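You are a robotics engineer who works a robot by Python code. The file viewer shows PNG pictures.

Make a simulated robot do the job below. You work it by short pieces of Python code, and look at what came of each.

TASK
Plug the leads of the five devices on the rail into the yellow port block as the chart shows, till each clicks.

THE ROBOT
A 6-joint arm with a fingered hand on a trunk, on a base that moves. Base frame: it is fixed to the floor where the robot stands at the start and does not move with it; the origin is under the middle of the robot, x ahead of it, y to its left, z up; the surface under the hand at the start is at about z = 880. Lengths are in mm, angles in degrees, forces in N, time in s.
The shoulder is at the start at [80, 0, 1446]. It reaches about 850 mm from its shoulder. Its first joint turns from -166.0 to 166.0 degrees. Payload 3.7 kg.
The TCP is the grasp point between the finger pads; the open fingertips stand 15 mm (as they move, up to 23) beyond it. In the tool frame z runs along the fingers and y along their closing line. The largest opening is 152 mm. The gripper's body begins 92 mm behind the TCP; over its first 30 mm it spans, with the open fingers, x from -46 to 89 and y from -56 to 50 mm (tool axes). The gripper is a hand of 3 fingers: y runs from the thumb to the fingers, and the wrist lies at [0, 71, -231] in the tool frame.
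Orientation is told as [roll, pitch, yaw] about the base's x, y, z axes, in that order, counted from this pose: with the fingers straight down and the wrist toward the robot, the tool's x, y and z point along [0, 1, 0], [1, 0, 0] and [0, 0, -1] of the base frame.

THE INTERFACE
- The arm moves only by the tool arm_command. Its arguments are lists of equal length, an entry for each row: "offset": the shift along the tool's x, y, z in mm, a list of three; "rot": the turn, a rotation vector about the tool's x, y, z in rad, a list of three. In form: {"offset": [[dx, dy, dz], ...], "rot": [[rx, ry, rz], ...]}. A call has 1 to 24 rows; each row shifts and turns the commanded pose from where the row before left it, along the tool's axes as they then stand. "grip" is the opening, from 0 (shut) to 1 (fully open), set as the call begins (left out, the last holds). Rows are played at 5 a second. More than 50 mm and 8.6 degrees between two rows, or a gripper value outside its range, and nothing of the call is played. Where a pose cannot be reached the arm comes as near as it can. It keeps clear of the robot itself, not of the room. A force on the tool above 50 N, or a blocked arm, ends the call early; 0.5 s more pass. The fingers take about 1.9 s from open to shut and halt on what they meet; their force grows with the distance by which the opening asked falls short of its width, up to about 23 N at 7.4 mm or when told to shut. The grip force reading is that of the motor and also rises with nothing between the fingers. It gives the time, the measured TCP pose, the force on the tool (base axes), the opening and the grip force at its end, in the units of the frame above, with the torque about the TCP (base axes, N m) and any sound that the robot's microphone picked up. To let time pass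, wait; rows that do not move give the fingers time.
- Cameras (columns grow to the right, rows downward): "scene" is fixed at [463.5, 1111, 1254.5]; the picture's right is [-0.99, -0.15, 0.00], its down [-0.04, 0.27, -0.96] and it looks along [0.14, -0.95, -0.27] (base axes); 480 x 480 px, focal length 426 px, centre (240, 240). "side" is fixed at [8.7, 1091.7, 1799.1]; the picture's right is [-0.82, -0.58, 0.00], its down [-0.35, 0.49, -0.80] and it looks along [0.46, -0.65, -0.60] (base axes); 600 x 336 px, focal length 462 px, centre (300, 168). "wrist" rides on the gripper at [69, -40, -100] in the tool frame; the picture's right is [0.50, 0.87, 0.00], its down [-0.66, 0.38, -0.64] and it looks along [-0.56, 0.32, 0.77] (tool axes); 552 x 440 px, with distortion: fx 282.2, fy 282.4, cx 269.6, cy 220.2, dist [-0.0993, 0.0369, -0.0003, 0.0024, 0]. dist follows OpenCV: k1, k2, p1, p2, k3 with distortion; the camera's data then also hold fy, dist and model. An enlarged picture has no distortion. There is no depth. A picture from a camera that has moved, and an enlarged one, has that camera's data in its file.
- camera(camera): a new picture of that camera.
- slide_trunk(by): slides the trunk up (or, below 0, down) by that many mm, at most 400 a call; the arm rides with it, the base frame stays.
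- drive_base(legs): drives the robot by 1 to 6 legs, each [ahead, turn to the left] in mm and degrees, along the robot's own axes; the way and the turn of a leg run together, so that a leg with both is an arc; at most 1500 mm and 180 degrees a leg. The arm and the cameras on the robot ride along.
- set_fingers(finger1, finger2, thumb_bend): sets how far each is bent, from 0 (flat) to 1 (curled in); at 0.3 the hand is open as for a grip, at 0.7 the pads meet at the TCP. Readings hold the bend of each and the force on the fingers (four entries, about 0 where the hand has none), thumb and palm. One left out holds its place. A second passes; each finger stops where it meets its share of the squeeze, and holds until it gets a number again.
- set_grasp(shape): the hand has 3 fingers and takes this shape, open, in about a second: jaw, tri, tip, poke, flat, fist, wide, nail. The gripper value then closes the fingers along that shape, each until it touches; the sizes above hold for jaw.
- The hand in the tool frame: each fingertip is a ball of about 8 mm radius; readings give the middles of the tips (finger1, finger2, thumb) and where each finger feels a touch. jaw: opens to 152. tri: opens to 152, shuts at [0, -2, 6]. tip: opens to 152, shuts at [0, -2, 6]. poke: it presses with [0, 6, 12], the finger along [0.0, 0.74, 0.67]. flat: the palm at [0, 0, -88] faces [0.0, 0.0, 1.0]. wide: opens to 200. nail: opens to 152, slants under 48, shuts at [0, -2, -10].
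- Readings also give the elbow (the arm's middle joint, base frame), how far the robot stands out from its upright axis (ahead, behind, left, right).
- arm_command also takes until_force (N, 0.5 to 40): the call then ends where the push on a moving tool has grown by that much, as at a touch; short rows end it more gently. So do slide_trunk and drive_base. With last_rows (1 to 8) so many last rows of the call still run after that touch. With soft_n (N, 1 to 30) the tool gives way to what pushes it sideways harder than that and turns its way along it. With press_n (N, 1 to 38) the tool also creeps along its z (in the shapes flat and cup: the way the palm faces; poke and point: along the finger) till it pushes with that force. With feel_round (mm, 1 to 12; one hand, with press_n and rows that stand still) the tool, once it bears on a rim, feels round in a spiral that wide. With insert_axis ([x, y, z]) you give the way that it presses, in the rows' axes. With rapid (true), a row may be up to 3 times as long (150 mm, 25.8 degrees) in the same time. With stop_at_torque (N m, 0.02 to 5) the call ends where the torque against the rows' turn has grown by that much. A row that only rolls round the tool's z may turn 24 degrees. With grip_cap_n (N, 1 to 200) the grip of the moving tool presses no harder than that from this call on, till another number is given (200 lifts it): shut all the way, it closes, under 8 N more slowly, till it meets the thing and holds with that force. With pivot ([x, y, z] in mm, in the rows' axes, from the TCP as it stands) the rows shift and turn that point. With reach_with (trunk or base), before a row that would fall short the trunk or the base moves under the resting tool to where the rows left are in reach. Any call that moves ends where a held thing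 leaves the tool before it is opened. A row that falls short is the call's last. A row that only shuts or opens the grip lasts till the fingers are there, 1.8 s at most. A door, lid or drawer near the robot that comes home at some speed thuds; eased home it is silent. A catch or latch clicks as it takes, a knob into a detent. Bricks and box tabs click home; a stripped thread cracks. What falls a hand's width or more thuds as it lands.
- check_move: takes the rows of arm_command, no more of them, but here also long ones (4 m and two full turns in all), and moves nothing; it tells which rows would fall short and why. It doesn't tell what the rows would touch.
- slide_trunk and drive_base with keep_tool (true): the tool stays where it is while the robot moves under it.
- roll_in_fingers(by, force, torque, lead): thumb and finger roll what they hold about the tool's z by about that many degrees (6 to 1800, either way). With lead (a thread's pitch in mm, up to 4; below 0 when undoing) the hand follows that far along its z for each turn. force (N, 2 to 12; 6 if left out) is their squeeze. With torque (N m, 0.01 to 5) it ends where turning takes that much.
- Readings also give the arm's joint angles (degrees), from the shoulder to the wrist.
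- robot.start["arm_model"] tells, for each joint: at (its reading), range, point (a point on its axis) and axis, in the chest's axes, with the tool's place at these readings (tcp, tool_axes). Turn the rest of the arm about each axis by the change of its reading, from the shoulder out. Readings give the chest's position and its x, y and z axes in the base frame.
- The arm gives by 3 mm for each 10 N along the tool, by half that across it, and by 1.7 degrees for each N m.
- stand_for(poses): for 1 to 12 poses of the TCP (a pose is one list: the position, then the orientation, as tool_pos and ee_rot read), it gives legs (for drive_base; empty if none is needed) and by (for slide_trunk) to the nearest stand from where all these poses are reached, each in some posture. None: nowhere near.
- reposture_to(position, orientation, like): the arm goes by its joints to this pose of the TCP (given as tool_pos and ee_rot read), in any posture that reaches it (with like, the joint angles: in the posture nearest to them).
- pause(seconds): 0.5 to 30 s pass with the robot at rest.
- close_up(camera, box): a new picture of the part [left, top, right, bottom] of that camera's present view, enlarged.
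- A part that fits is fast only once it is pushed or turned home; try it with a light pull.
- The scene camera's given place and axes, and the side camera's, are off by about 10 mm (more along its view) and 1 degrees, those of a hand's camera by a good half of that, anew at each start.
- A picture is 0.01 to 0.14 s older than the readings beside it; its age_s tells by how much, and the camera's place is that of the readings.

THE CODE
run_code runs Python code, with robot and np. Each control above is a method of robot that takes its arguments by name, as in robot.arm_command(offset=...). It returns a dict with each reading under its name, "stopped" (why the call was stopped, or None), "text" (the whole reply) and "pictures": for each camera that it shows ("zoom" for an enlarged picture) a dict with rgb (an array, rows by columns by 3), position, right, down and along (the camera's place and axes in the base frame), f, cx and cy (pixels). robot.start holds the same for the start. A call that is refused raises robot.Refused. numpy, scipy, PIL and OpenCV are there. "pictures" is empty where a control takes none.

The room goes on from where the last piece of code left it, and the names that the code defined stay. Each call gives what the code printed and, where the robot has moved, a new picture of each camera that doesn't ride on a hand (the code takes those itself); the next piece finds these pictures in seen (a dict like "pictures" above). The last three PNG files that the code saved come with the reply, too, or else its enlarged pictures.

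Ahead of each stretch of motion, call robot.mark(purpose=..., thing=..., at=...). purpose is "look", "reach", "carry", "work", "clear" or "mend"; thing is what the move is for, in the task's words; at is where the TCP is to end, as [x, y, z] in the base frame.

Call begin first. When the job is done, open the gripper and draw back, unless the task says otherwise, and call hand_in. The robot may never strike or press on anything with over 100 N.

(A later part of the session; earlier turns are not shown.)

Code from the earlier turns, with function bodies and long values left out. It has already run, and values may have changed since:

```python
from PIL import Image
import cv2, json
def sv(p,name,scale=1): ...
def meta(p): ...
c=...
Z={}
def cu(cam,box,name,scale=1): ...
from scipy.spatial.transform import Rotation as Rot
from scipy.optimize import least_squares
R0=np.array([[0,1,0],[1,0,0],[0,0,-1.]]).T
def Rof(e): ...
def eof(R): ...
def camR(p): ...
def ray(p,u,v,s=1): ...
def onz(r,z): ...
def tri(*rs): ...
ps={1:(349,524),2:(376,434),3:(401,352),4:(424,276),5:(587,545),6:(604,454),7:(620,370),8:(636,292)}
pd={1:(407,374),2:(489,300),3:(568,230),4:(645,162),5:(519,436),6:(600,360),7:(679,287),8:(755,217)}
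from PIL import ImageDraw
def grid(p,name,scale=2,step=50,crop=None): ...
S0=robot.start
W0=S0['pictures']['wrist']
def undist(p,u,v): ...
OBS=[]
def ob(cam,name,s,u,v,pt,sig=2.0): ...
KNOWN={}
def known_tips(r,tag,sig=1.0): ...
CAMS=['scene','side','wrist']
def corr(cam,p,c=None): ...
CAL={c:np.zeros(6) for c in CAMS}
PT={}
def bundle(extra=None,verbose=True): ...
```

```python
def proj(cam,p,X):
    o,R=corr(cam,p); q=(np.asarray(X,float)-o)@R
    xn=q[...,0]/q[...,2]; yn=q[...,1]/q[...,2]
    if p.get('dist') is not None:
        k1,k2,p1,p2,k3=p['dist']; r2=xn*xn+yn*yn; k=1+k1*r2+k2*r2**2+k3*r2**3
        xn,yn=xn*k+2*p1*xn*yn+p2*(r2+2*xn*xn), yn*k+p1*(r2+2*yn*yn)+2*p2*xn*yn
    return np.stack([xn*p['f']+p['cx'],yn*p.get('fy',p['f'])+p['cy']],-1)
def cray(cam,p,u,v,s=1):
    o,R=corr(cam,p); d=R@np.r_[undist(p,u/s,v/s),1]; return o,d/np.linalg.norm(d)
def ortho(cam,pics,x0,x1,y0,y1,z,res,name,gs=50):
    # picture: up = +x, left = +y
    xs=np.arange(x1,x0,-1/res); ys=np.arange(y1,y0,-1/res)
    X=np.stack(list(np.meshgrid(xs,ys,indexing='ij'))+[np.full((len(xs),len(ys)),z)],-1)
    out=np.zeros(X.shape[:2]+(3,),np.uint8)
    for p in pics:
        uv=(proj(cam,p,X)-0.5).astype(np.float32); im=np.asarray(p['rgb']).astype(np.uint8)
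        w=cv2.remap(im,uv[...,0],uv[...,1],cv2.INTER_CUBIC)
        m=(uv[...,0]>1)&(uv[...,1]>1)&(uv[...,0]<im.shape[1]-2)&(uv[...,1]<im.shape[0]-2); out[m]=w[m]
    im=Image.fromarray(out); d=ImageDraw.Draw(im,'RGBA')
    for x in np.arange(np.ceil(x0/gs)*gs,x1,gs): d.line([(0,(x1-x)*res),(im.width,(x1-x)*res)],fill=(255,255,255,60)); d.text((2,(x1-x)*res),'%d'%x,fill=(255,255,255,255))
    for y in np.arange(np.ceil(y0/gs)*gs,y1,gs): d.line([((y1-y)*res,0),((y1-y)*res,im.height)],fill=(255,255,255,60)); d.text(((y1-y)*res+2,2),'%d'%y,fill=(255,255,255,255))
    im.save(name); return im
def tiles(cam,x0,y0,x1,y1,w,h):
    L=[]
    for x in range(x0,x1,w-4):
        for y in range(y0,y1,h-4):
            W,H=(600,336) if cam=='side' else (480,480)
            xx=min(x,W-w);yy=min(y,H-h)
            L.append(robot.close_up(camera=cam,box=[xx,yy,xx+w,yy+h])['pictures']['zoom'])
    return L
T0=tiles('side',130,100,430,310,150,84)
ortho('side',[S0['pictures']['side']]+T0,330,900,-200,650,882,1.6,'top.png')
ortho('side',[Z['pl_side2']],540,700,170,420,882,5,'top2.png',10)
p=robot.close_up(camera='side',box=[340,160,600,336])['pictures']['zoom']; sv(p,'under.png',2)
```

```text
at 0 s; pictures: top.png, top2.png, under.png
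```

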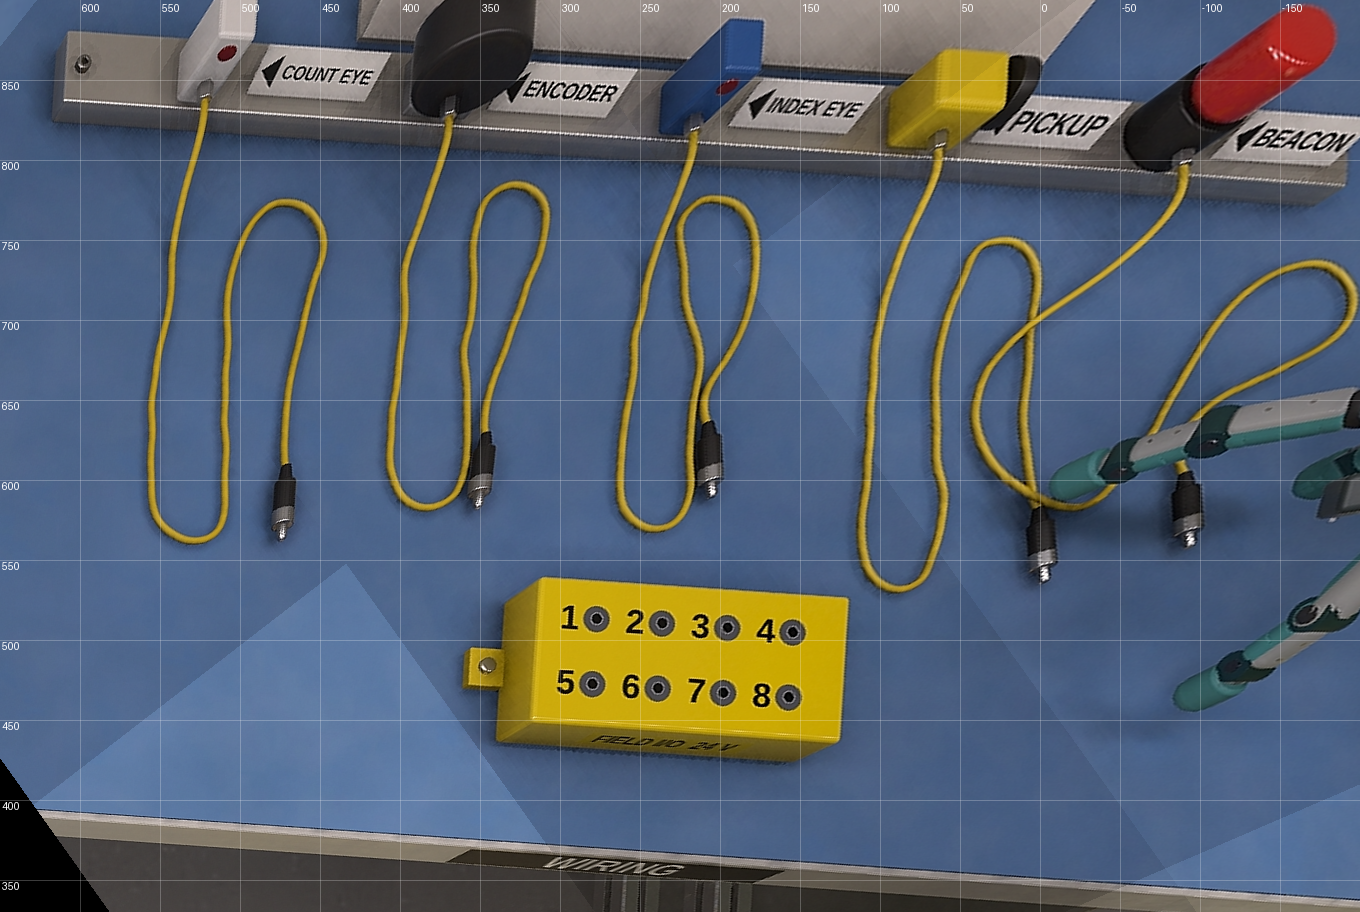

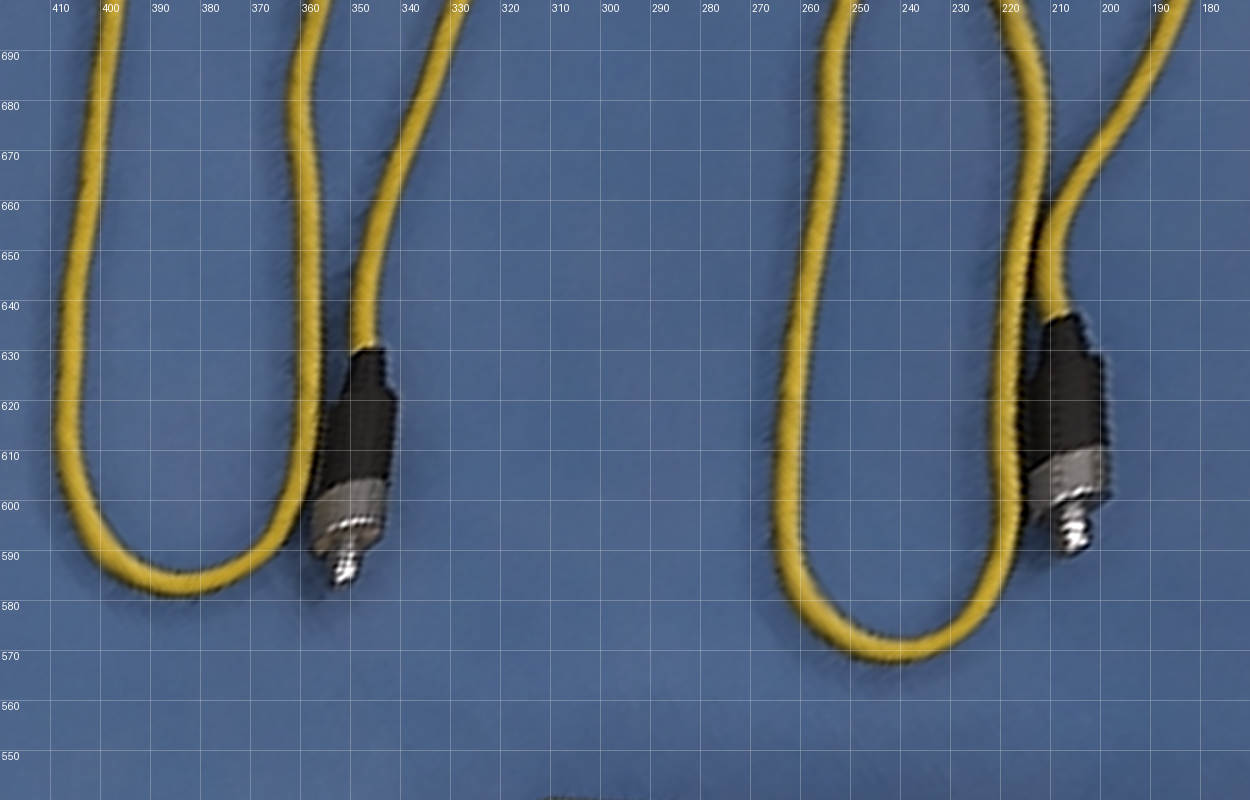

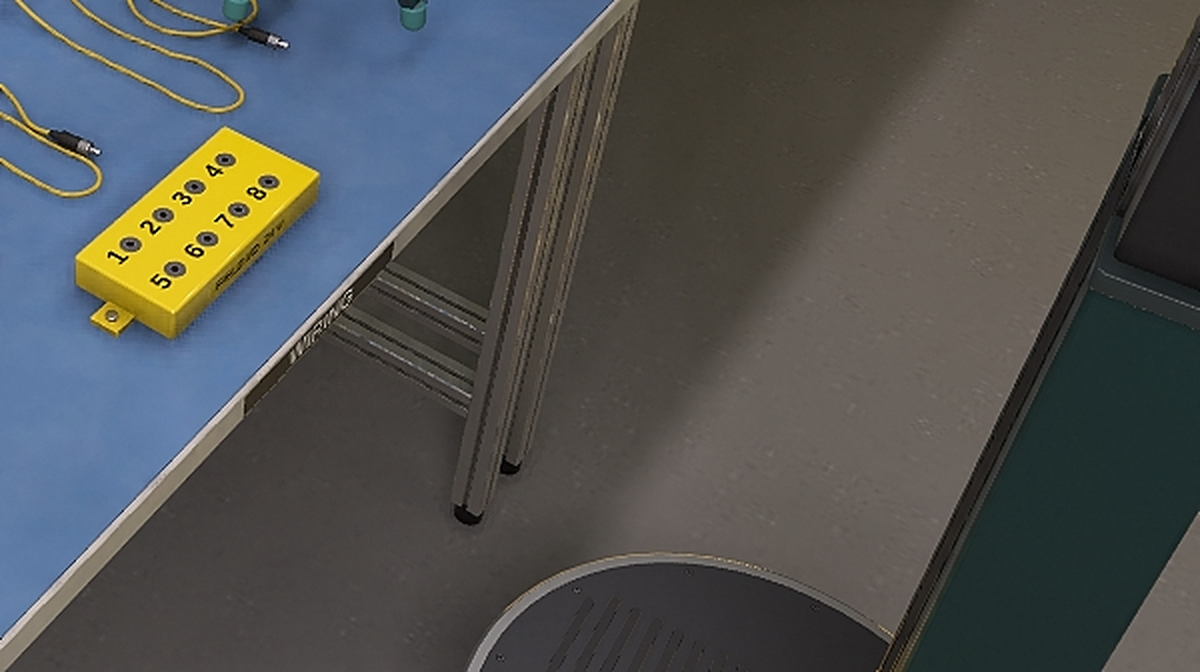

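```python
AM=S0['arm_model']; JI=[0,1,3,4,5,6]
Jp=np.array(AM['point'],float); Ja=np.array(AM['axis'],float); Jat=np.array(AM['at']); Jr=np.array(AM['range'])
for i in JI: Ja[i]/=np.linalg.norm(Ja[i])
def rv(a,th):
    K=np.array([[0,-a[2],a[1]],[a[2],0,-a[0]],[-a[1],a[0],0]]); return np.eye(3)+np.sin(th)*K+(1-np.cos(th))*K@K
def fk(q,full=False):
    R=np.eye(3);t=np.zeros(3);pts=[];axs=[]
    for k,i in enumerate(JI):
        pts.append(R@Jp[i]+t);axs.append(R@Ja[i])
        Ri=rv(Ja[i],np.radians(q[k]-Jat[i])); t=t+R@(Jp[i]-Ri@Jp[i]); R=R@Ri
    p=R@np.array(AM['tcp'])+t; Rt=R@np.array(AM['tool_axes']).T
    return (p,Rt,np.array(pts),np.array(axs)) if full else (p,Rt)
QL=Jr[JI,0];QH=Jr[JI,1]
def ik(p,R,q0,it=40):
    q=np.array(q0,float)
    for _ in range(it):
        pp,RR,pts,axs=fk(q,True)
        e=np.r_[(p-pp)/300,Rot.from_matrix(R@RR.T).as_rotvec()]
        if np.abs(e).max()<1e-4: break
        J=np.vstack([np.cross(axs,pp-pts).T/300,axs.T])
        dq=np.linalg.solve(J.T@J+1e-4*np.eye(6),J.T@e); dq*=min(1,0.4/max(np.abs(dq).max(),1e-9))
        q=q+np.degrees(dq)
    return q,np.abs(e).max()
def margin(q): return np.minimum(q-QL,QH-q).min()
# hand frame for a pinch: u = direction of the third finger (tool), w = pinch line
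UDIR={'f1':np.array([0.866,0.5,0]),'f2':np.array([-0.866,0.5,0]),'th':np.array([0,-1.,0])}
def toolR(a,top,th,third):
    # a: plug axis (toward pin), top: plug's upper side; th: tilt at pick
    th=np.radians(th); z=a*np.sin(th)-top*np.cos(th); u=a*np.cos(th)+top*np.sin(th)
    ut=UDIR[third]/np.linalg.norm(UDIR[third]); zt=np.array([0,0,1.])
    return np.array([u,np.cross(z,u),z]).T@np.array([ut,np.cross(zt,ut),zt])
def pivot_t(third,rho=16): return -UDIR[third]*rho/2+np.array([0,0,6.])
UP=np.array([0,0,1.])
def plug(n):
    a=PT[n+'T']-PT[n+'R'];a[2]=0;a/=np.linalg.norm(a); return (PT[n+'T']+PT[n+'R'])/2,a
PORT={'red':2,'blu':1,'blk':3,'yel':8,'wht':6}
def pickpose(n,th,third):
    c,a=plug(n); R=toolR(a,UP,th,third); g=c-a*7; g[2]=889; return g-R@pivot_t(third),R
def inspose(n,th,third,psi=0):
    top=-np.array([np.cos(np.radians(psi)),np.sin(np.radians(psi)),0]); R=toolR(-UP,top,th,third)
    return PT['P%d'%PORT[n]]+21*UP-R@pivot_t(third),R
def tochest(p,R,b):
    Rb=rv(UP,np.radians(b[2])); return Rb.T@(p-np.array([b[0],b[1],b[3]])),Rb.T@R
def allik(p,R):
    sols=[]
    for j5,j6 in [(0,-60),(0,30),(90,-60),(-90,-60),(150,-60),(-150,-60)]:
        for j7 in (-120,0,120):
            w=p+R@np.array([0,71,-231.])
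            q,e=ik(p,R,[-np.degrees(np.arctan2(w[1],w[0]-80)),20,70,j5,j6,j7])
            q=(q+180)%360-180
            if e<1e-3 and q[2]>0 and not any(np.abs(q-s).max()<1 for s in sols): sols.append(q)
    return sols
print(fk(Jat[JI]))
for third in ['f1','f2','th']:
    print(third)
    b=(180,200,0,1350)
    for n in ['red','blu','wht']:
        for nm,(p,R) in [('pick',pickpose(n,55,third)),('ins',inspose(n,55,third))]:
            print(' ',n,nm,'wrist',p+R@np.array([0,71,-231.]),[(np.round(q).astype(int).tolist(),round(margin(q))) for q in allik(*tochest(p,R,b)) if margin(q)>-15])
```

```text
(array([ 534.9,  -53.7, -522.9]), array([[ 0.,  1.,  0.],
       [ 1.,  0.,  0.],
       [ 0.,  0., -1.]]))
f1
  red pick wrist [ 752.82  -19.02 1060.57] []
  red ins wrist [ 324.8   322.58 1098.96] [([-62, -26, 139, -69, -109, -74], 6)]
  blu pick wrist [ 780.84  286.95 1060.57] [([-9, 49, 28, -34, -108, -135], 7)]
  blu ins wrist [ 327.42  362.36 1098.96] [([-67, -18, 135, -71, -114, -75], 1)]
  wht pick wrist [ 764.02  526.2  1060.57] []
  wht ins wrist [ 285.37  325.32 1098.96] [([-78, -28, 140, -72, -123, -67], -8)]
f2
  red pick wrist [ 758.63 -141.86 1060.57] []
  red ins wrist [ 324.8   199.6  1098.96] [([0, -41, 145, 43, -55, 99], 2), ([0, -41, 145, -137, 55, -81], 0)]
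  blu pick wrist [ 792.6   164.54 1060.57] [([4, 56, 14, 30, -104, 126], 11)]
  blu ins wrist [ 327.42  239.39 1098.96] [([-30, -38, 144, 11, -43, 135], 3), ([-30, -38, 144, -169, 43, -45], -5)]
  wht pick wrist [ 757.23  403.42 1060.57] []
  wht ins wrist [ 285.37  202.35 1098.96] [([-6, -50, 146, 43, -46, 98], 1), ([-6, -50, 146, -138, 46, -82], 1)]
th
  red pick wrist [816.75 -77.56 973.33] []
  red ins wrist [ 412.04  261.09 1160.05] []
  blu pick wrist [847.53 231.58 973.33] []
  blu ins wrist [ 414.66  300.88 1160.04] []
  wht pick wrist [821.62 461.44 973.33] []
  wht ins wrist [ 372.61  263.84 1160.04] []
at 0 s; pictures: none, as the robot has not moved
```

```python
# closed form IK (spherical wrist)
_p0,_R0,_pts,_axs=fk([0,Jat[1],Jat[3],0,Jat[5],Jat[6]],True)
SH=np.array([79.9,0,0.1]); EL=_pts[2]-SH; WR=_pts[4]-_pts[2]
L1=np.linalg.norm(EL);L2=np.linalg.norm(WR)
e1=np.degrees(np.arctan2(EL[2],EL[0]));e2=np.degrees(np.arctan2(WR[2],WR[0]));ef=np.degrees(np.arctan2(_axs[3][2],_axs[3][0]))
Wt=_R0.T@(_pts[4]-_p0); A7t=_R0.T@_axs[5]
qz=[0,Jat[1],Jat[3],0,0,0]; _p,Rz0,_,axz=fk(qz,True); print(Wt,A7t,axz,L1,L2,e1,e2,ef)
def cik(p,R):
    w=p+R@Wt-SH; az=np.arctan2(w[1],w[0]); r=np.hypot(w[0],w[1]); D=np.hypot(r,w[2])
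    c=(D*D-L1*L1-L2*L2)/(2*L1*L2)
    if abs(c)>1: return []
    b=np.arccos(c); a1=np.arctan2(w[2],r)-np.arctan2(L2*np.sin(b),L1+L2*np.cos(b))
    q1=-np.degrees(az);q2=Jat[1]+np.degrees(a1)-e1;q4=Jat[3]+np.degrees(b)-(e2-e1)
    R3=rv(UP,az)@rv(np.array([0,-1.,0]),np.radians(q2-Jat[1]+q4-Jat[3]))
    B=np.array([axz[3],axz[4],np.cross(axz[3],axz[4])]).T
    M=B.T@(R3.T@R@Rz0.T)@B   # Rx(q5) Ry(q6) Rx(q7)
    out=[]
    for s in (-1,1):
        q6=s*np.arccos(np.clip(M[0,0],-1,1)); q5=np.arctan2(s*M[1,0],-s*M[2,0]); q7=np.arctan2(s*M[0,1],s*M[0,2])
        out.append(np.r_[q1,q2,q4,np.degrees([q5,q6,q7])])
    return out
print(cik(*fk(Jat[JI])))
def bm(pose,b):
    s=cik(*tochest(*pose,b))
    if not s: return -99,None
    q=s[0]; m=np.minimum(q-QL,QH-q); m[2]=min(q[2]-14,QH[2]-q[2])
    return m.min(),q
import itertools
names=['red','blu','blk','yel','wht']
for third in ['f1','f2']:
  for th in [45,55]:
    res=[]
    picks=[pickpose(n,th,third) for n in names]
    inss={(n,psi):inspose(n,th,third,psi) for n in names for psi in (-40,-20,0,20,40)}
    for sx in range(160,400,20):
        for sy in range(0,420,30):
            mp=[max((bm(P,(sx-80,sy,0,h))[0],h) for h in range(1200,1481,40)) for P in picks]
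            if min(mp)[0]<-3: continue
            mi=[max((bm(inss[n,psi],(sx-80,sy,0,h))[0],h,psi) for h in (1300,1380,1440,1478) for psi in (-40,-20,0,20,40)) for n in names]
            res.append((round(min(min(mp)[0],min(mi)[0]),1),sx,sy,[(round(a),b) for a,b in mp],[(round(a),b,c) for a,b,c in mi]))
    res.sort(reverse=True); print(third,th)
    for r_ in res[:3]: print('  ',r_)
```

```text
[   0.    70.7 -230.5] [-0.   -0.64  0.77] [[ 0.    0.   -1.  ]
 [-0.   -1.    0.  ]
 [-0.   -1.    0.  ]
 [ 0.97 -0.   -0.25]
 [-0.   -1.   -0.  ]
 [ 0.97 -0.   -0.25]] 343.0888514656225 264.07888238566267 -34.11028886277851 -22.275147683001787 -14.630908683753358
[array([   5.83,   50.02,   25.35,   -4.14, -115.17,   -6.24]), array([  5.83,  50.02,  25.35, 175.86, 115.17, 173.76])]
f1 45
   (np.float64(4.8), 300, 300, [(5, 1360), (21, 1480), (7, 1440), (13, 1480), (10, 1440)], [(28, 1478, 40), (32, 1478, 40), (34, 1478, 20), (26, 1478, 0), (10, 1478, 40)])
   (np.float64(4.6), 340, 360, [(5, 1200), (27, 1480), (12, 1480), (11, 1480), (7, 1480)], [(21, 1478, 20), (13, 1478, 20), (34, 1478, 0), (27, 1478, 0), (6, 1478, 20)])
   (np.float64(3.8), 360, 390, [(6, 1200), (23, 1480), (12, 1480), (9, 1240), (4, 1480)], [(24, 1478, 0), (12, 1478, 20), (34, 1478, 0), (32, 1478, -20), (10, 1478, 0)])
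f1 55
   (np.float64(6.3), 360, 360, [(6, 1200), (19, 1480), (15, 1480), (11, 1440), (7, 1480)], [(26, 1478, 0), (15, 1478, 20), (31, 1478, 0), (30, 1478, 0), (8, 1478, 20)])
   (np.float64(5.2), 380, 390, [(7, 1200), (25, 1480), (12, 1480), (12, 1240), (5, 1480)], [(29, 1478, 0), (14, 1478, 20), (34, 1478, 0), (34, 1478, -20), (13, 1478, 0)])
   (np.float64(4.8), 340, 330, [(5, 1200), (17, 1440), (5, 1440), (13, 1440), (6, 1440)], [(29, 1478, 20), (21, 1478, 40), (32, 1478, 20), (31, 1478, 0), (7, 1478, 20)])
f2 45
   (np.float64(7.8), 280, 120, [(8, 1400), (20, 1440), (17, 1400), (11, 1480), (8, 1360)], [(43, 1478, -20), (44, 1478, -20), (37, 1478, -20), (21, 1478, -20), (33, 1478, 0)])
   (np.float64(5.9), 300, 150, [(6, 1400), (13, 1440), (22, 1440), (13, 1480), (10, 1400)], [(39, 1478, -20), (41, 1478, -20), (33, 1478, -20), (8, 1478, -40), (29, 1478, 0)])
   (np.float64(5.1), 300, 90, [(9, 1440), (18, 1440), (20, 1440), (9, 1480), (5, 1360)], [(40, 1478, -20), (42, 1478, 0), (38, 1478, -20), (18, 1478, -20), (38, 1478, 0)])
f2 55
   (np.float64(4.5), 360, 30, [(12, 1480), (19, 1440), (8, 1400), (5, 1480), (6, 1200)], [(38, 1478, 0), (35, 1478, 0), (36, 1478, 0), (26, 1478, 0), (39, 1478, 0)])
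   (np.float64(4.5), 340, 60, [(5, 1440), (17, 1440), (11, 1400), (8, 1480), (5, 1200)], [(36, 1478, 0), (37, 1478, -20), (34, 1478, -20), (25, 1478, 0), (37, 1478, 0)])
   (np.float64(3.8), 380, 0, [(4, 1480), (20, 1440), (6, 1240), (4, 1480), (7, 1200)], [(39, 1478, 0), (36, 1478, 0), (39, 1478, 0), (29, 1478, 20), (37, 1478, 0)])
at 0 s; pictures: none, as the robot has not moved
```

```python
import matplotlib; matplotlib.use('Agg'); import matplotlib.pyplot as plt
sxs=np.arange(60,420,15); sys_=np.arange(-150,560,20)
fig,ax=plt.subplots(4,3,figsize=(15,11)); ax=ax.ravel()
th=52
items=[('pick '+n,pickpose(n,th,'f1')) for n in names]+[('ins %s %d'%(n,psi),inspose(n,th,'f1',psi)) for n,psi in [('red',0),('red',25),('blu',0),('blk',0),('blk',25),('yel',0),('wht',0)]]
for a,(t,P) in zip(ax,items):
    M=np.array([[bm(P,(sx-80,sy,0,1446))[0] for sy in sys_] for sx in sxs])
    c=a.contourf(sys_,sxs,M,levels=[0,4,8,12,20,30,60]); a.set_title(t); a.invert_xaxis(); a.grid()
fig.colorbar(c); plt.tight_layout(); plt.savefig('maps.png',dpi=85)
p=robot.close_up(camera='scene',box=[300,0,480,180])['pictures']['zoom']; sv(p,'arm.png',1.5)
print(robot.stand_for(poses=[list(pickpose('red',52,'f1')[0])+list(eof(pickpose('red',52,'f1')[1]))])['text'])
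```

```text
Traceback (most recent call last):
  File "code10", line 2, in <module>
    import matplotlib; matplotlib.use('Agg'); import matplotlib.pyplot as plt
    ^^^^^^^^^^^^^^^^^
ModuleNotFoundError: No module named 'matplotlib'
at 0 s; pictures: none, as the robot has not moved
```

```python
sxs=np.arange(380,60,-30); sys_=np.arange(480,-100,-40)
th=52
items=[('pick '+n,pickpose(n,th,'f1')) for n in names]+[('ins %s %d'%(n,psi),inspose(n,th,'f1',psi)) for n,psi in [('red',0),('red',25),('blu',0),('blk',0),('yel',0),('wht',0)]]
for t,P in items:
    print(t); print('    '+''.join('%4d'%y for y in sys_))
    for sx in sxs:
        v=[bm(P,(sx-80,sy,0,1446))[0] for sy in sys_]
        if max(v)>0: print('%4d'%sx+''.join('%4d'%x if x>0 else '   .' for x in v))
p=robot.close_up(camera='scene',box=[300,0,480,180])['pictures']['zoom']; sv(p,'arm.png',1.5)
print(robot.stand_for(poses=[[float(x) for x in list(pickpose('red',52,'f1')[0])+list(eof(pickpose('red',52,'f1')[1]))]])['text'])
```

```text
pick red
     480 440 400 360 320 280 240 200 160 120  80  40   0 -40 -80
 380   .   .   .   .   .  12   8   8  10  12  16  11   7   3   0
 350   .   .   .   .   .   .  11  13  14  16  17  13   9   5   2
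 320   .   .   .   .   .   .   .   .  20  20  20  16  12   9   6
 290   .   .   .   .   .   .   .   .   .   5  19  21  17  14  12
pick blu
     480 440 400 360 320 280 240 200 160 120  80  40   0 -40 -80
 380  11  13  15  16  12   8   5   2   1   0   1   5   .   .   .
 350  18  17  19  19  15  11   8   6   5   6  10   .   .   .   .
 320   .   .  18  24  19  16  14  13  14   .   .   .   .   .   .
pick blk
     480 440 400 360 320 280 240 200 160 120  80  40   0 -40 -80
 380  11   7   3   0   .   .   .   .   3   .   .   .   .   .   .
 350  14  10   7   4   2   2   3   8   .   .   .   .   .   .   .
 320  20  15  12  10  10  12   .   .   .   .   .   .   .   .   .
pick yel
     480 440 400 360 320 280 240 200 160 120  80  40   0 -40 -80
 380   .   .   8   3   3   4   7  10  14  10   5   1   .   .   .
 350   .   .   .  11   8   8  10  13  15  11   7   3   0   .   .
 320   .   .   .   .  14  13  14  16  17  13   9   6   3   1   1
 290   .   .   .   .   .   .  20  21  20  16  12  10   8   7   7
 260   .   .   .   .   .   .   .   .  15  20  18  16  15   6   .
pick wht
     480 440 400 360 320 280 240 200 160 120  80  40   0 -40 -80
 380   .   .   .   .   .   .   6   .   .   .   .   .   .   .   .
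 350   1   .   .   .   1   7   .   .   .   .   .   .   .   .   .
 320   6   4   4   7   .   .   .   .   .   .   .   .   .   .   .
 290  14   9   .   .   .   .   .   .   .   .   .   .   .   .   .
ins red 0
     480 440 400 360 320 280 240 200 160 120  80  40   0 -40 -80
 380  33  29  25   8   .   .   .   .   .   .   .   .   .   .   .
 350  32  29  26  24   .   .   .   .   .   .   .   .   .   .   .
 320  28  28  26  22   .   .   .   .   .   .   .   .   .   .   .
 290  21  22  22   9  20  24   9   2   .   .   .   .   .   .   .
 260  11   8   .  25  25  25  23  13   7   3   0   .   .   .   .
 230   0   .  16  27  26  27  28  22  15  10   6   4   3   2   3
 200   .  10  30  29  28  29  30  29  21  16  12   9   7   7   7
 170   8  25  33  31  31  31  33  35  27  21  17  14  12  11  11
 140  18  35  36  34  34  34  36  39  32  26  21  18  16  15  15
 110  28  42  39  38  37  38  40  42  36  30  26  22  20  19  19
  80  35  46  44  42  42  42  44  45  39  34  30  26  24  23  23
ins red 25
     480 440 400 360 320 280 240 200 160 120  80  40   0 -40 -80
 380  19  16  13   8   .   .   .   .   .   .   .   .   .   .   0
 350  25  24  22  19  12   .   .   .   .   .   .   1   2   3   5
 320  31  31  31  28  26  22   .   3   8   9   9   8   9   9  10
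 290  35  35  32  28  26  22  18  23  26  21  18  16  15  14  14
 260  31  31  31  29  26  19  23  25  26  29  27  24  21  20  19
 230  28  27  25  23  17   .  26  26  28  30  34  31  27  25  24
 200  24  22  19  15   4   7  27  28  30  32  36  37  33  30  29
 170  21  17  13   6   .  19  30  30  32  34  38  42  38  35  33
 140  17  13   7   .   0  26  33  33  35  37  41  46  43  40  38
 110  14   8   1   .   8  30  36  37  38  41  44  49  47  44  42
  80  11   4   .   .  13  33  40  41  42  45  48  53  51  48  46
ins blu 0
     480 440 400 360 320 280 240 200 160 120  80  40   0 -40 -80
 380  29  26   9   .   .   .   .   .   .   .   .   .   .   .   .
 350  28  26  23   .   .   .   .   .   .   .   .   .   .   .   .
 320  28  26  22   .   .   .   .   .   .   .   .   .   .   .   .
 290  21  20   4  20  24  10   3   .   .   .   .   .   .   .   .
 260   7   .  25  25  25  24  14   8   4   1   .   .   .   .   1
 230   .  18  27  26  27  28  23  15  10   7   5   3   3   3   5
 200  11  30  29  28  29  30  30  22  16  12   9   8   7   7   9
 170  25  33  31  31  31  33  35  28  22  17  14  12  11  11  13
 140  36  36  35  34  35  36  39  32  26  22  19  16  15  15  18
 110  42  40  38  38  38  40  43  36  30  26  23  20  19  19   8
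  80  46  44  43  42  43  44  45  39  34  30  27  24  23  24   .
ins blk 0
     480 440 400 360 320 280 240 200 160 120  80  40   0 -40 -80
 380  34  33  30  23   6   .   .   .   .   .   .   .   .   .   .
 350  31  32  29  26  22   .   .   .   .   .   .   .   .   .   .
 320  26  29  28  26  21   .   .   .   .   .   .   .   .   .   .
 290  20  22  23  24  14  19  21   7   1   .   .   .   .   .   .
 260  14  12   9   .  25  24  25  22  12   6   2   0   .   .   .
 230   6   1   .  14  26  26  27  28  21  14   9   6   4   2   2
 200   .   .   9  30  28  28  28  30  29  21  15  11   9   7   6
 170   .   7  24  32  31  30  31  33  34  26  21  16  13  11  10
 140   5  18  35  35  34  33  34  36  38  31  25  21  18  16  14
 110  14  27  41  39  38  37  38  39  42  35  30  25  22  20  19
  80  22  35  46  43  42  41  42  43  45  39  33  29  26  24  23
ins yel 0
     480 440 400 360 320 280 240 200 160 120  80  40   0 -40 -80
 380  34  30  26  19   8   .   .   .   .   .   .   .   .   .   .
 350  34  36  33  27  18   1   .   .   .   .   .   .   .   .   .
 320  30  32  32  29  26  13   .   .   .   .   .   .   .   .   .
 290  27  28  31  28  26  22   .   .   .   .   .   .   .   .   .
 260  22  23  25  27  25  21  17   8   0   .   .   .   .   .   .
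 230  17  17  16  15  10  19  22  25  16   7   2   .   .   .   .
 200  11   9   6   .   4  26  25  26  28  17  11   6   3   1   0
 170   4   0   .   3  29  27  27  28  29  25  18  13   9   6   5
 140   .   .   2  19  31  30  29  30  32  32  24  18  14  11   9
 110   .   2  14  32  34  33  32  33  34  36  29  23  19  16  14
  80   1  11  24  40  37  36  36  36  38  40  33  28  23  20  18
ins wht 0
     480 440 400 360 320 280 240 200 160 120  80  40   0 -40 -80
 380  27  20  10   .   .   .   .   .   .   .   .   .   .   .   .
 350  33  29  20   3   .   .   .   .   .   .   .   .   .   .   .
 320  32  29  26  16   .   .   .   .   .   .   .   .   .   .   .
 290  30  28  25  21   .   .   .   .   .   .   .   .   .   .   .
 260  23  26  26  22  18  14   3   .   .   .   .   .   .   .   .
 230  15  13   5  25  23  25  18   9   4   1   .   .   .   .   .
 200   4   .   9  26  26  26  28  19  12   7   4   2   1   1   2
 170   .   6  29  28  27  28  30  27  19  14  10   7   6   5   6
 140   5  22  32  30  30  30  32  33  25  19  15  12  10   9  10
 110  16  34  35  33  33  33  35  37  30  24  20  17  15  14  14
  80  26  40  38  37  36  37  39  41  34  28  24  21  19  18  18
legs: [[375.0, 0.0]]
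by: 0.0
at 0 s; pictures: scene, side, arm.png
```

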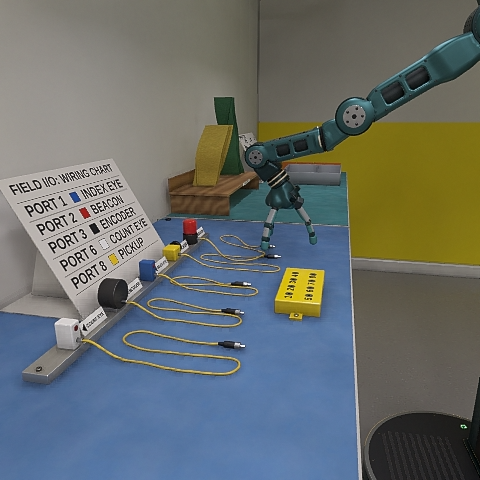

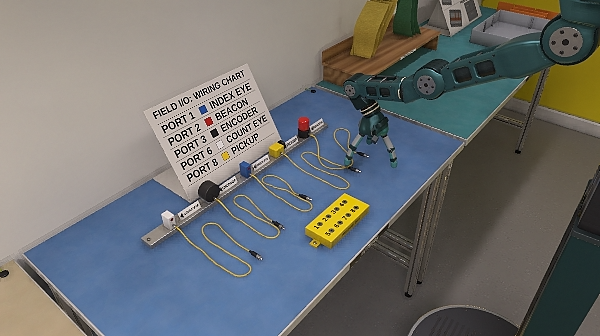

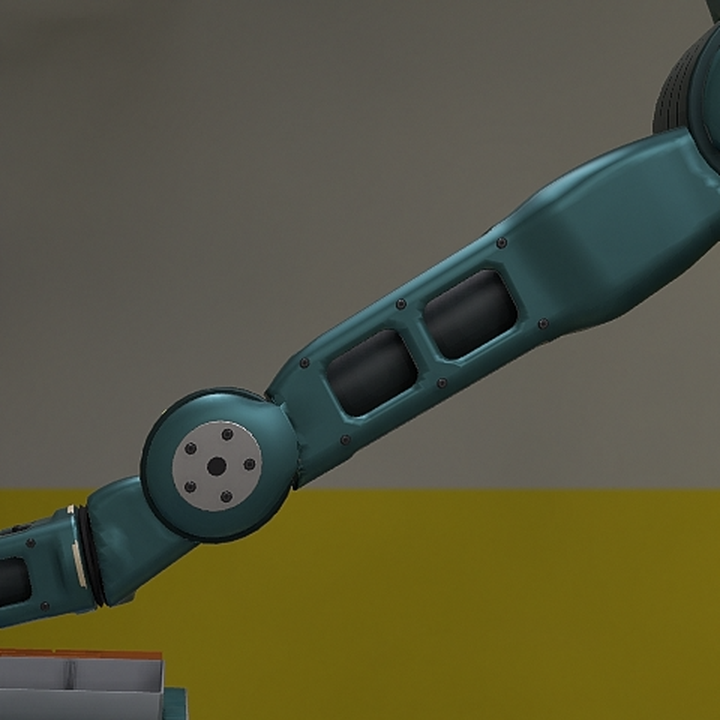

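```python
p1=cu('scene',[340,340,480,480],'base_scene',1.6)
p2=cu('side',[400,0,600,336],'col_side',2)
print(p2['rgb'].shape)
ps0=S0['pictures']['side']
print('leg',onz(cray('side',ps0,340+468/2*260/600,160+518/2*260/600+ (176-336*260/600)/2),0))
for uv in [(555,250),(525,330),(575,190)]:
    o,d=cray('side',ps0,*uv); print(uv,[o+d*(y-o[1])/d[1] for y in (100,0,-100)])
for uv in [(470,440),(478,400)]:
    o,d=cray('scene',S0['pictures']['scene'],*uv); print(uv,[o+d*(y-o[1])/d[1] for y in (100,0,-100)])
```

```text
(336, 600, 3)
leg [ 278.7  -478.36    0.  ]
(555, 250) [array([-45.05, 100.  , 969.58]), array([-51.1 ,   0.  , 885.81]), array([ -57.15, -100.  ,  802.04])]
(525, 330) [array([-64.64, 100.  , 658.08]), array([-72.68,   0.  , 542.7 ]), array([ -80.71, -100.  ,  427.32])]
(575, 190) [array([ -29.26,  100.  , 1149.91]), array([ -33.71,    0.  , 1084.44]), array([ -38.16, -100.  , 1018.96])]
(470, 440) [array([ 27.76, 100.  , 442.65]), array([-16.39,   0.  , 361.3 ]), array([ -60.55, -100.  ,  279.95])]
(478, 400) [array([ 26.09, 100.  , 564.59]), array([-18.24,   0.  , 495.44]), array([ -62.56, -100.  ,  426.3 ])]
at 0 s; pictures: base_scene.png, col_side.png
```

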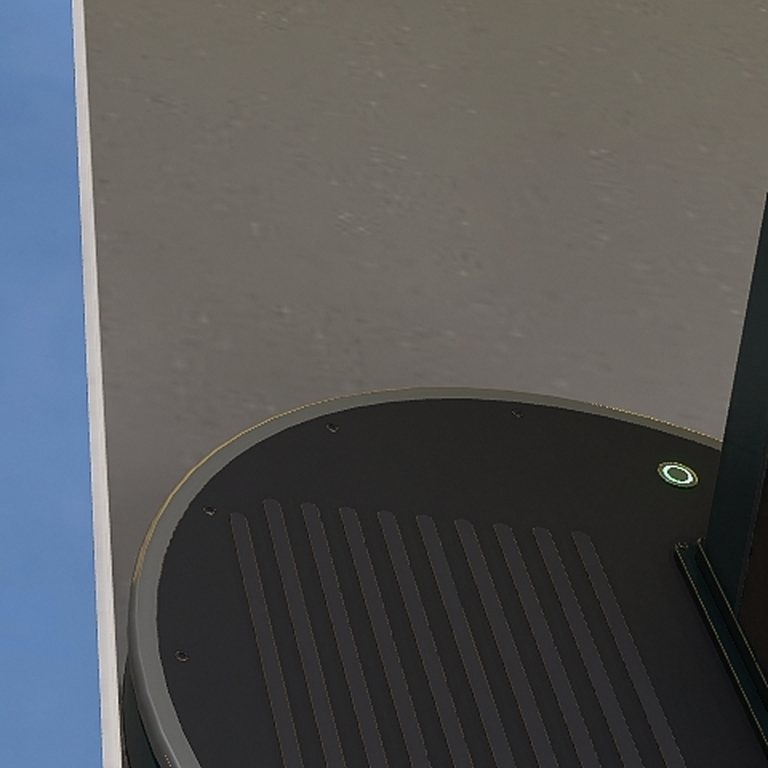

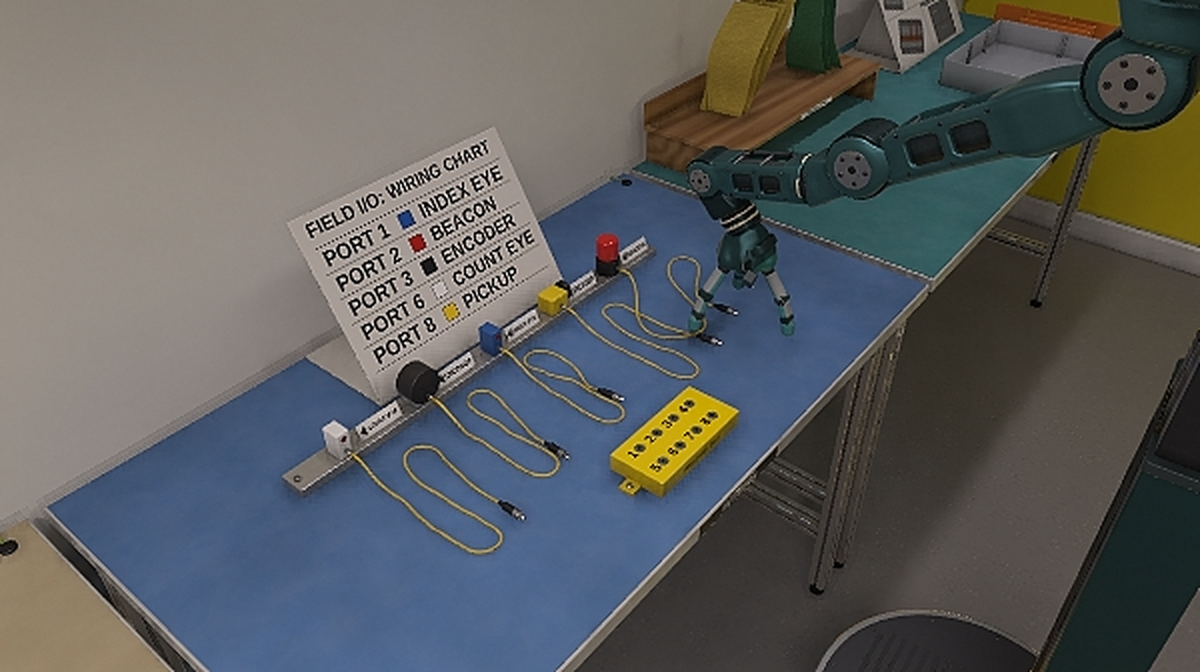

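```python
from scipy.interpolate import PchipInterpolator, CubicSpline
ST={'r':S0}
def pose(r=None):
    r=r or ST['r']; return np.array(r['tool_pos'],float),Rof(r['ee_rot'])
def basepose(r=None):
    r=r or ST['r']; c=r['chest position']; ax=np.array(r['chest axes']); 
    return (c[0],c[1],r['robot x, y, heading'][2],c[2])
def path(wps,start=None,vmax=40,wmax=7.5,n=None,ease=True):
    P=[start or pose()]+list(wps)
    ps_=np.array([w[0] for w in P]); Rb=P[0][1]
    rvs=np.array([Rot.from_matrix(w[1]@Rb.T).as_rotvec() for w in P])
    d=np.maximum(np.linalg.norm(np.diff(ps_,axis=0),axis=1)/vmax,np.degrees(np.linalg.norm(np.diff(rvs,axis=0),axis=1))/wmax)+1e-6
    s=np.r_[0,np.cumsum(d)]; fp=PchipInterpolator(s,ps_); fr=PchipInterpolator(s,rvs)
    if n is None: n=int(np.ceil(s[-1]*1.08))+(2 if ease else 0)
    w=np.ones(n)
    if ease and n>=4: w[0]=w[-1]=0.4; w[1]=w[-2]=0.8
    t=np.cumsum(w)/w.sum()*s[-1]
    return [P[0]]+[(fp(x),Rot.from_rotvec(fr(x)).as_matrix()@Rb) for x in t]
def rows(pp):
    off=[];rot=[]
    for (p0,Ra),(p1,Rb) in zip(pp[:-1],pp[1:]):
        off.append((Ra.T@(p1-p0)).tolist()); rot.append(Rot.from_matrix(Ra.T@Rb).as_rotvec().tolist())
    return dict(offset=off,rot=rot)
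def show(r):
    ST['r']=r
    print('t',r['time_s'],'pos',r['tool_pos'],'rot',r['ee_rot'],'F',r['wrist_force'],'T',r['torque'],'stopped:',r['stopped'])
    print('  open',r['opening'],'bend',r['bend'],'ff',r['finger forces'],'tips',r['fingertips'],'q',r['joint angles'],'base',r['robot x, y, heading'],r['chest position'][2])
    std=('time_s','tool_pos','ee_rot','wrist_force','torque','opening','finger_force','shape','bend','finger forces','fingertips','joint angles','elbow','trunk travel','robot x','stands out','chest')
    for l in r['text'].split('\n'):
        if l.strip() and not l.startswith(std): print('  >>',l)
    return r
def simq(pp,b=None,every=3):
    b=b or basepose(); out=[bm(x,b) for x in pp]
    for i,(m,q) in enumerate(out):
        if i%every==0 or i==len(out)-1: print('   ',i,pp[i][0],round(m),None if q is None else np.round(q).astype(int))
    return min(m for m,q in out)
def go(pp,**k): return show(robot.arm_command(**rows(pp),**k))
def drive_to(b,legs):
    x,y,h,z=b
    for s,t in legs:
        c=s*np.sinc(np.radians(t)/2/np.pi); x+=c*np.cos(np.radians(h+t/2)); y+=c*np.sin(np.radians(h+t/2)); h+=t
    return (x,y,h,z)
TH=52
c,a=plug('red'); 
for tilt,x in [(10,560),(15,545),(20,530)]:
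    M1=(np.array([x,-85,985.]),toolR(a,UP,tilt,'f1'))
    pp=path([M1]); print(tilt,len(pp),simq(pp,every=4))
    print([ (round(bm(M1,drive_to(basepose(),[(s,0)]))[0])) for s in (0,60,120,180,228)])
H=pickpose('red',TH,'f1'); H=(H[0]+25*UP,H[1]); simq(path([H],M1),drive_to(basepose(),[(228,0)]))
```

```text
0 [535.5 -53.9 922. ] 1 [   6   51   23   -4 -114   -6]
    4 [539.76 -59.31 932.96] 1 [   4   51   25  -16 -114  -28]
    8 [545.09 -66.07 946.65] 2 [   2   47   38  -30 -113  -57]
    12 [550.41 -72.83 960.35] 9 [   1   42   51  -38 -106  -85]
    16 [555.74 -79.59 974.04] 19 [   1   37   63  -38  -96 -112]
    20 [560. -85. 985.] 26 [   2   34   71  -32  -89 -133]
10 21 0.9475087004909994
[26, 19, 15, 12, 12]
    0 [535.5 -53.9 922. ] 1 [   6   51   23   -4 -114   -6]
    4 [537.15 -59.31 932.96] 1 [   4   52   24  -16 -114  -28]
    8 [539.22 -66.07 946.65] 2 [   3   48   35  -29 -113  -58]
    12 [541.28 -72.83 960.35] 8 [   2   43   48  -37 -107  -86]
    16 [543.35 -79.59 974.04] 16 [   2   38   60  -38  -99 -113]
    20 [545. -85. 985.] 23 [   2   35   69  -33  -92 -135]
15 21 1.1245691898070476
[23, 16, 11, 9, 8]
    0 [535.5 -53.9 922. ] 1 [   6   51   23   -4 -114   -6]
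    4 [534.54 -59.31 932.96] 2 [   5   52   22  -15 -113  -28]
    8 [533.35 -66.07 946.65] 2 [   3   49   32  -28 -113  -58]
    12 [532.15 -72.83 960.35] 7 [   2   44   45  -36 -108  -87]
    16 [530.96 -79.59 974.04] 14 [   2   40   57  -38 -101 -115]
    20 [530. -85. 985.] 20 [   2   36   66  -34  -95 -137]
20 21 1.3521046802923848
[20, 13, 8, 5, 4]
    0 [530. -85. 985.] 4 [   4   -2  124  -36 -111 -150]
    3 [553.03 -86.4  960.15] 3 [   3    8  103  -38 -112 -150]
    6 [582.34 -88.18 928.52] 7 [   2   23   66  -38 -108 -146]
    7 [586.53 -88.44 924.  ] 8 [   2   26   59  -38 -107 -145]
at 0 s; pictures: none, as the robot has not moved
```

```python
c,a=plug('red')
M1=(np.array([570,-85,980.]),toolR(a,UP,10,'f1'))
pp=path([M1]); print(simq(pp,every=30))
print([ (round(bm(M1,drive_to(basepose(),[(255*s,28*s)]))[0])) for s in (0,.25,.5,.75,1)])
ck=robot.check_move(**rows(pp)); print(ck['text'][:400])
H=pickpose('red',TH,'f1')
robot.mark(purpose='reach',thing="beacon's plug",at=[float(v) for v in H[0]])
r=go(pp,grip=0.21)
if not r['stopped']:
    r=show(robot.drive_base(legs=[[255,28]],keep_tool=True))
Z['w1']=robot.camera(camera='wrist')['pictures']['wrist']; sv(Z['w1'],'w1.png',2); R_w1=r
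```

```text
0 [535.5 -53.9 922. ] 1 [   6   51   23   -4 -114   -6]
    20 [570. -85. 980.] 28 [   2   36   66  -33  -87 -131]
1.3521046802923848
[28, 22, 19, 19, 13]
every row is in reach
fingertips at the last pose, as now bent (base frame): [[486.0, -89.0, 989.0], [607.0, -10.0, 967.0], [613.0, -155.0, 968.0]]
t 4.5 pos [569.8, -84.6, 980.7] rot [8.7, -4.7, 122.5] F [-0.1, -0.4, 0.4] T [-0.02, 0.03, -0.03] stopped: None
  open 32.3 bend [0.62, 0.62, 0.62] ff [0.1, 0.1, 0.1, 0.1, 0.0, 0.0] tips [[21.3, 11.9, 6.4], [-20.9, 12.2, 5.7], [0.0, -24.0, 5.5]] q [2.6, 36.0, 0.0, 66.7, -32.7, -86.9, -131.4] base [-1.4, -3.5, -0.2] 1445.8
  >> joints allow a turn about the tool's z of: [50.0, -40.0]
t 10.3 pos [569.3, -84.6, 980.8] rot [8.5, -4.8, 122.7] F [0.8, 0.3, 0.4] T [0.01, 0.01, 0.02] stopped: None
  open 32.3 bend [0.62, 0.62, 0.62] ff [0.0, 0.1, 0.0, 0.0, 0.0, 0.0] tips [[21.3, 11.9, 6.4], [-20.9, 12.2, 5.7], [0.0, -24.0, 5.5]] q [53.7, 1.2, 0.0, 120.6, -23.5, -93.6, -159.1] base [244.8, 61.8, 28.1] 1446.3
at 10 s; pictures: scene, side, w1.png
```

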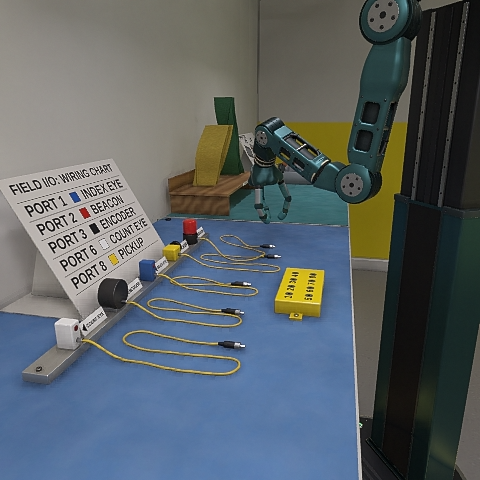

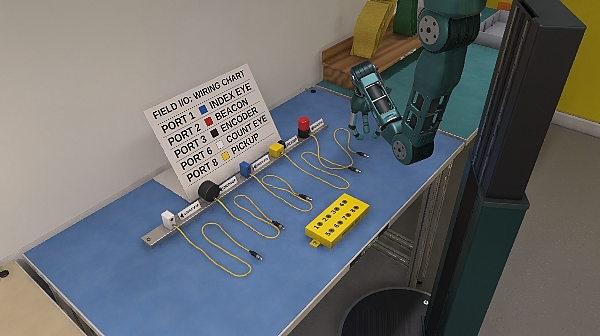

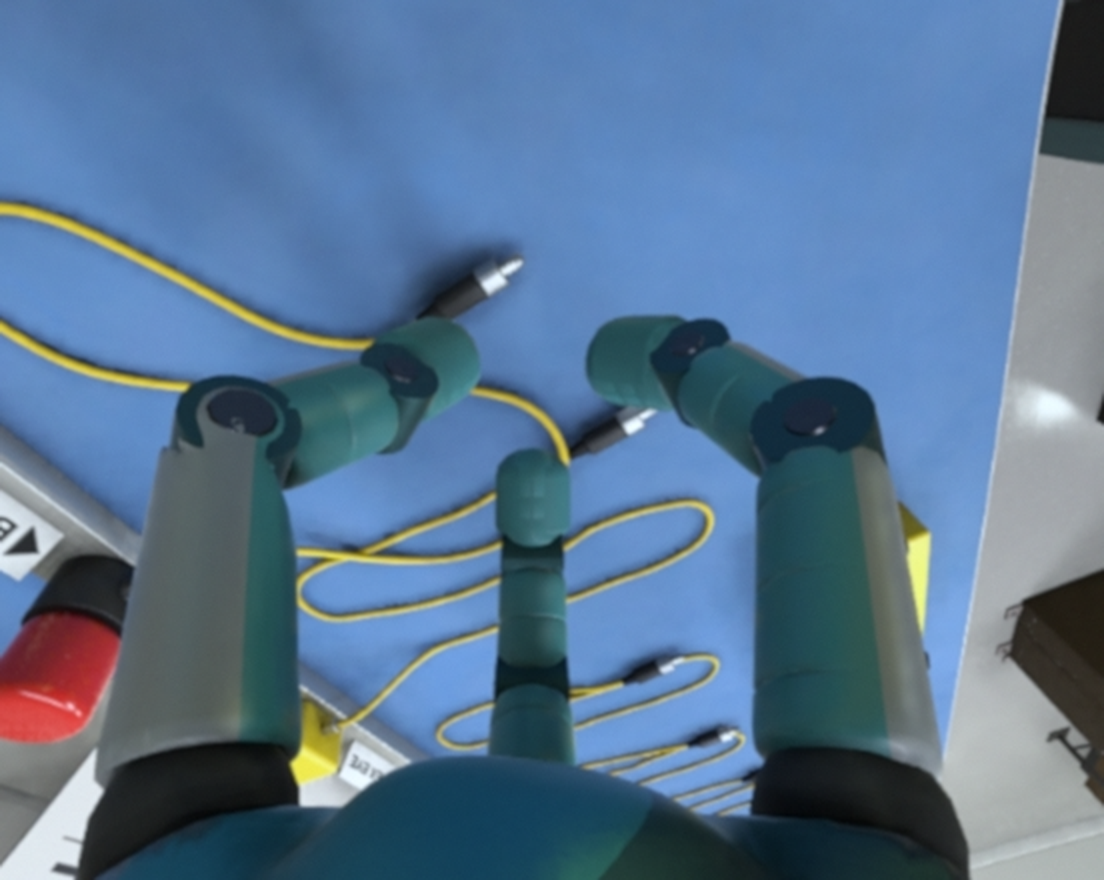

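```python
cu('scene',[235,160,315,240],'h1_scene',2.2)
cu('wrist',[170,110,350,254],'w1z',2)
cu('side',[310,105,410,161],'h1_side',2)
for n in ['redT','redR','yelT','yelR','bluT','bluR','blkT','blkR']: print(n,proj('wrist',Z['w1z'],PT[n])*2,proj('wrist',Z['w1'],PT[n])*2)
p,R=pose()
for f in R_w1['fingertips']:
    X=p+R@np.array(f); print(X,proj('wrist',Z['w1z'],X)*2,proj('scene',Z['h1_scene'],X)*2.2,proj('side',Z['h1_side'],X)*2)
print(R.T@(Z['w1']['position']-p))
```

```text
redT [564.76 110.2 ] [523.07 252.18]
redR [248.02 307.1 ] [418.19 317.26]
yelT [970.25 562.34] [657.94 401.57]
yelR [701.06 713.78] [568.31 452.1 ]
bluT [1057.61 1337.44] [684.99 656.52]
bluR [ 877.76 1425.67] [625.96 685.37]
blkT [1240.57 1574.68] [742.21 729.99]
blkR [1078.92 1631.22] [690.14 748.68]
[544.23 -86.29 978.63] [879.64 445.32] [604.94 734.46] [772.84 359.59]
[579.02 -63.04 973.12] [605.63 795.75] [432.69 778.72] [616.27 373.8 ]
[ 581.29 -104.78  973.37] [330.22 456.13] [441.15 733.02] [683.28 303.4 ]
[ 68.83 -39.74 -99.53]
at 10 s; pictures: h1_scene.png, w1z.png, h1_side.png
```

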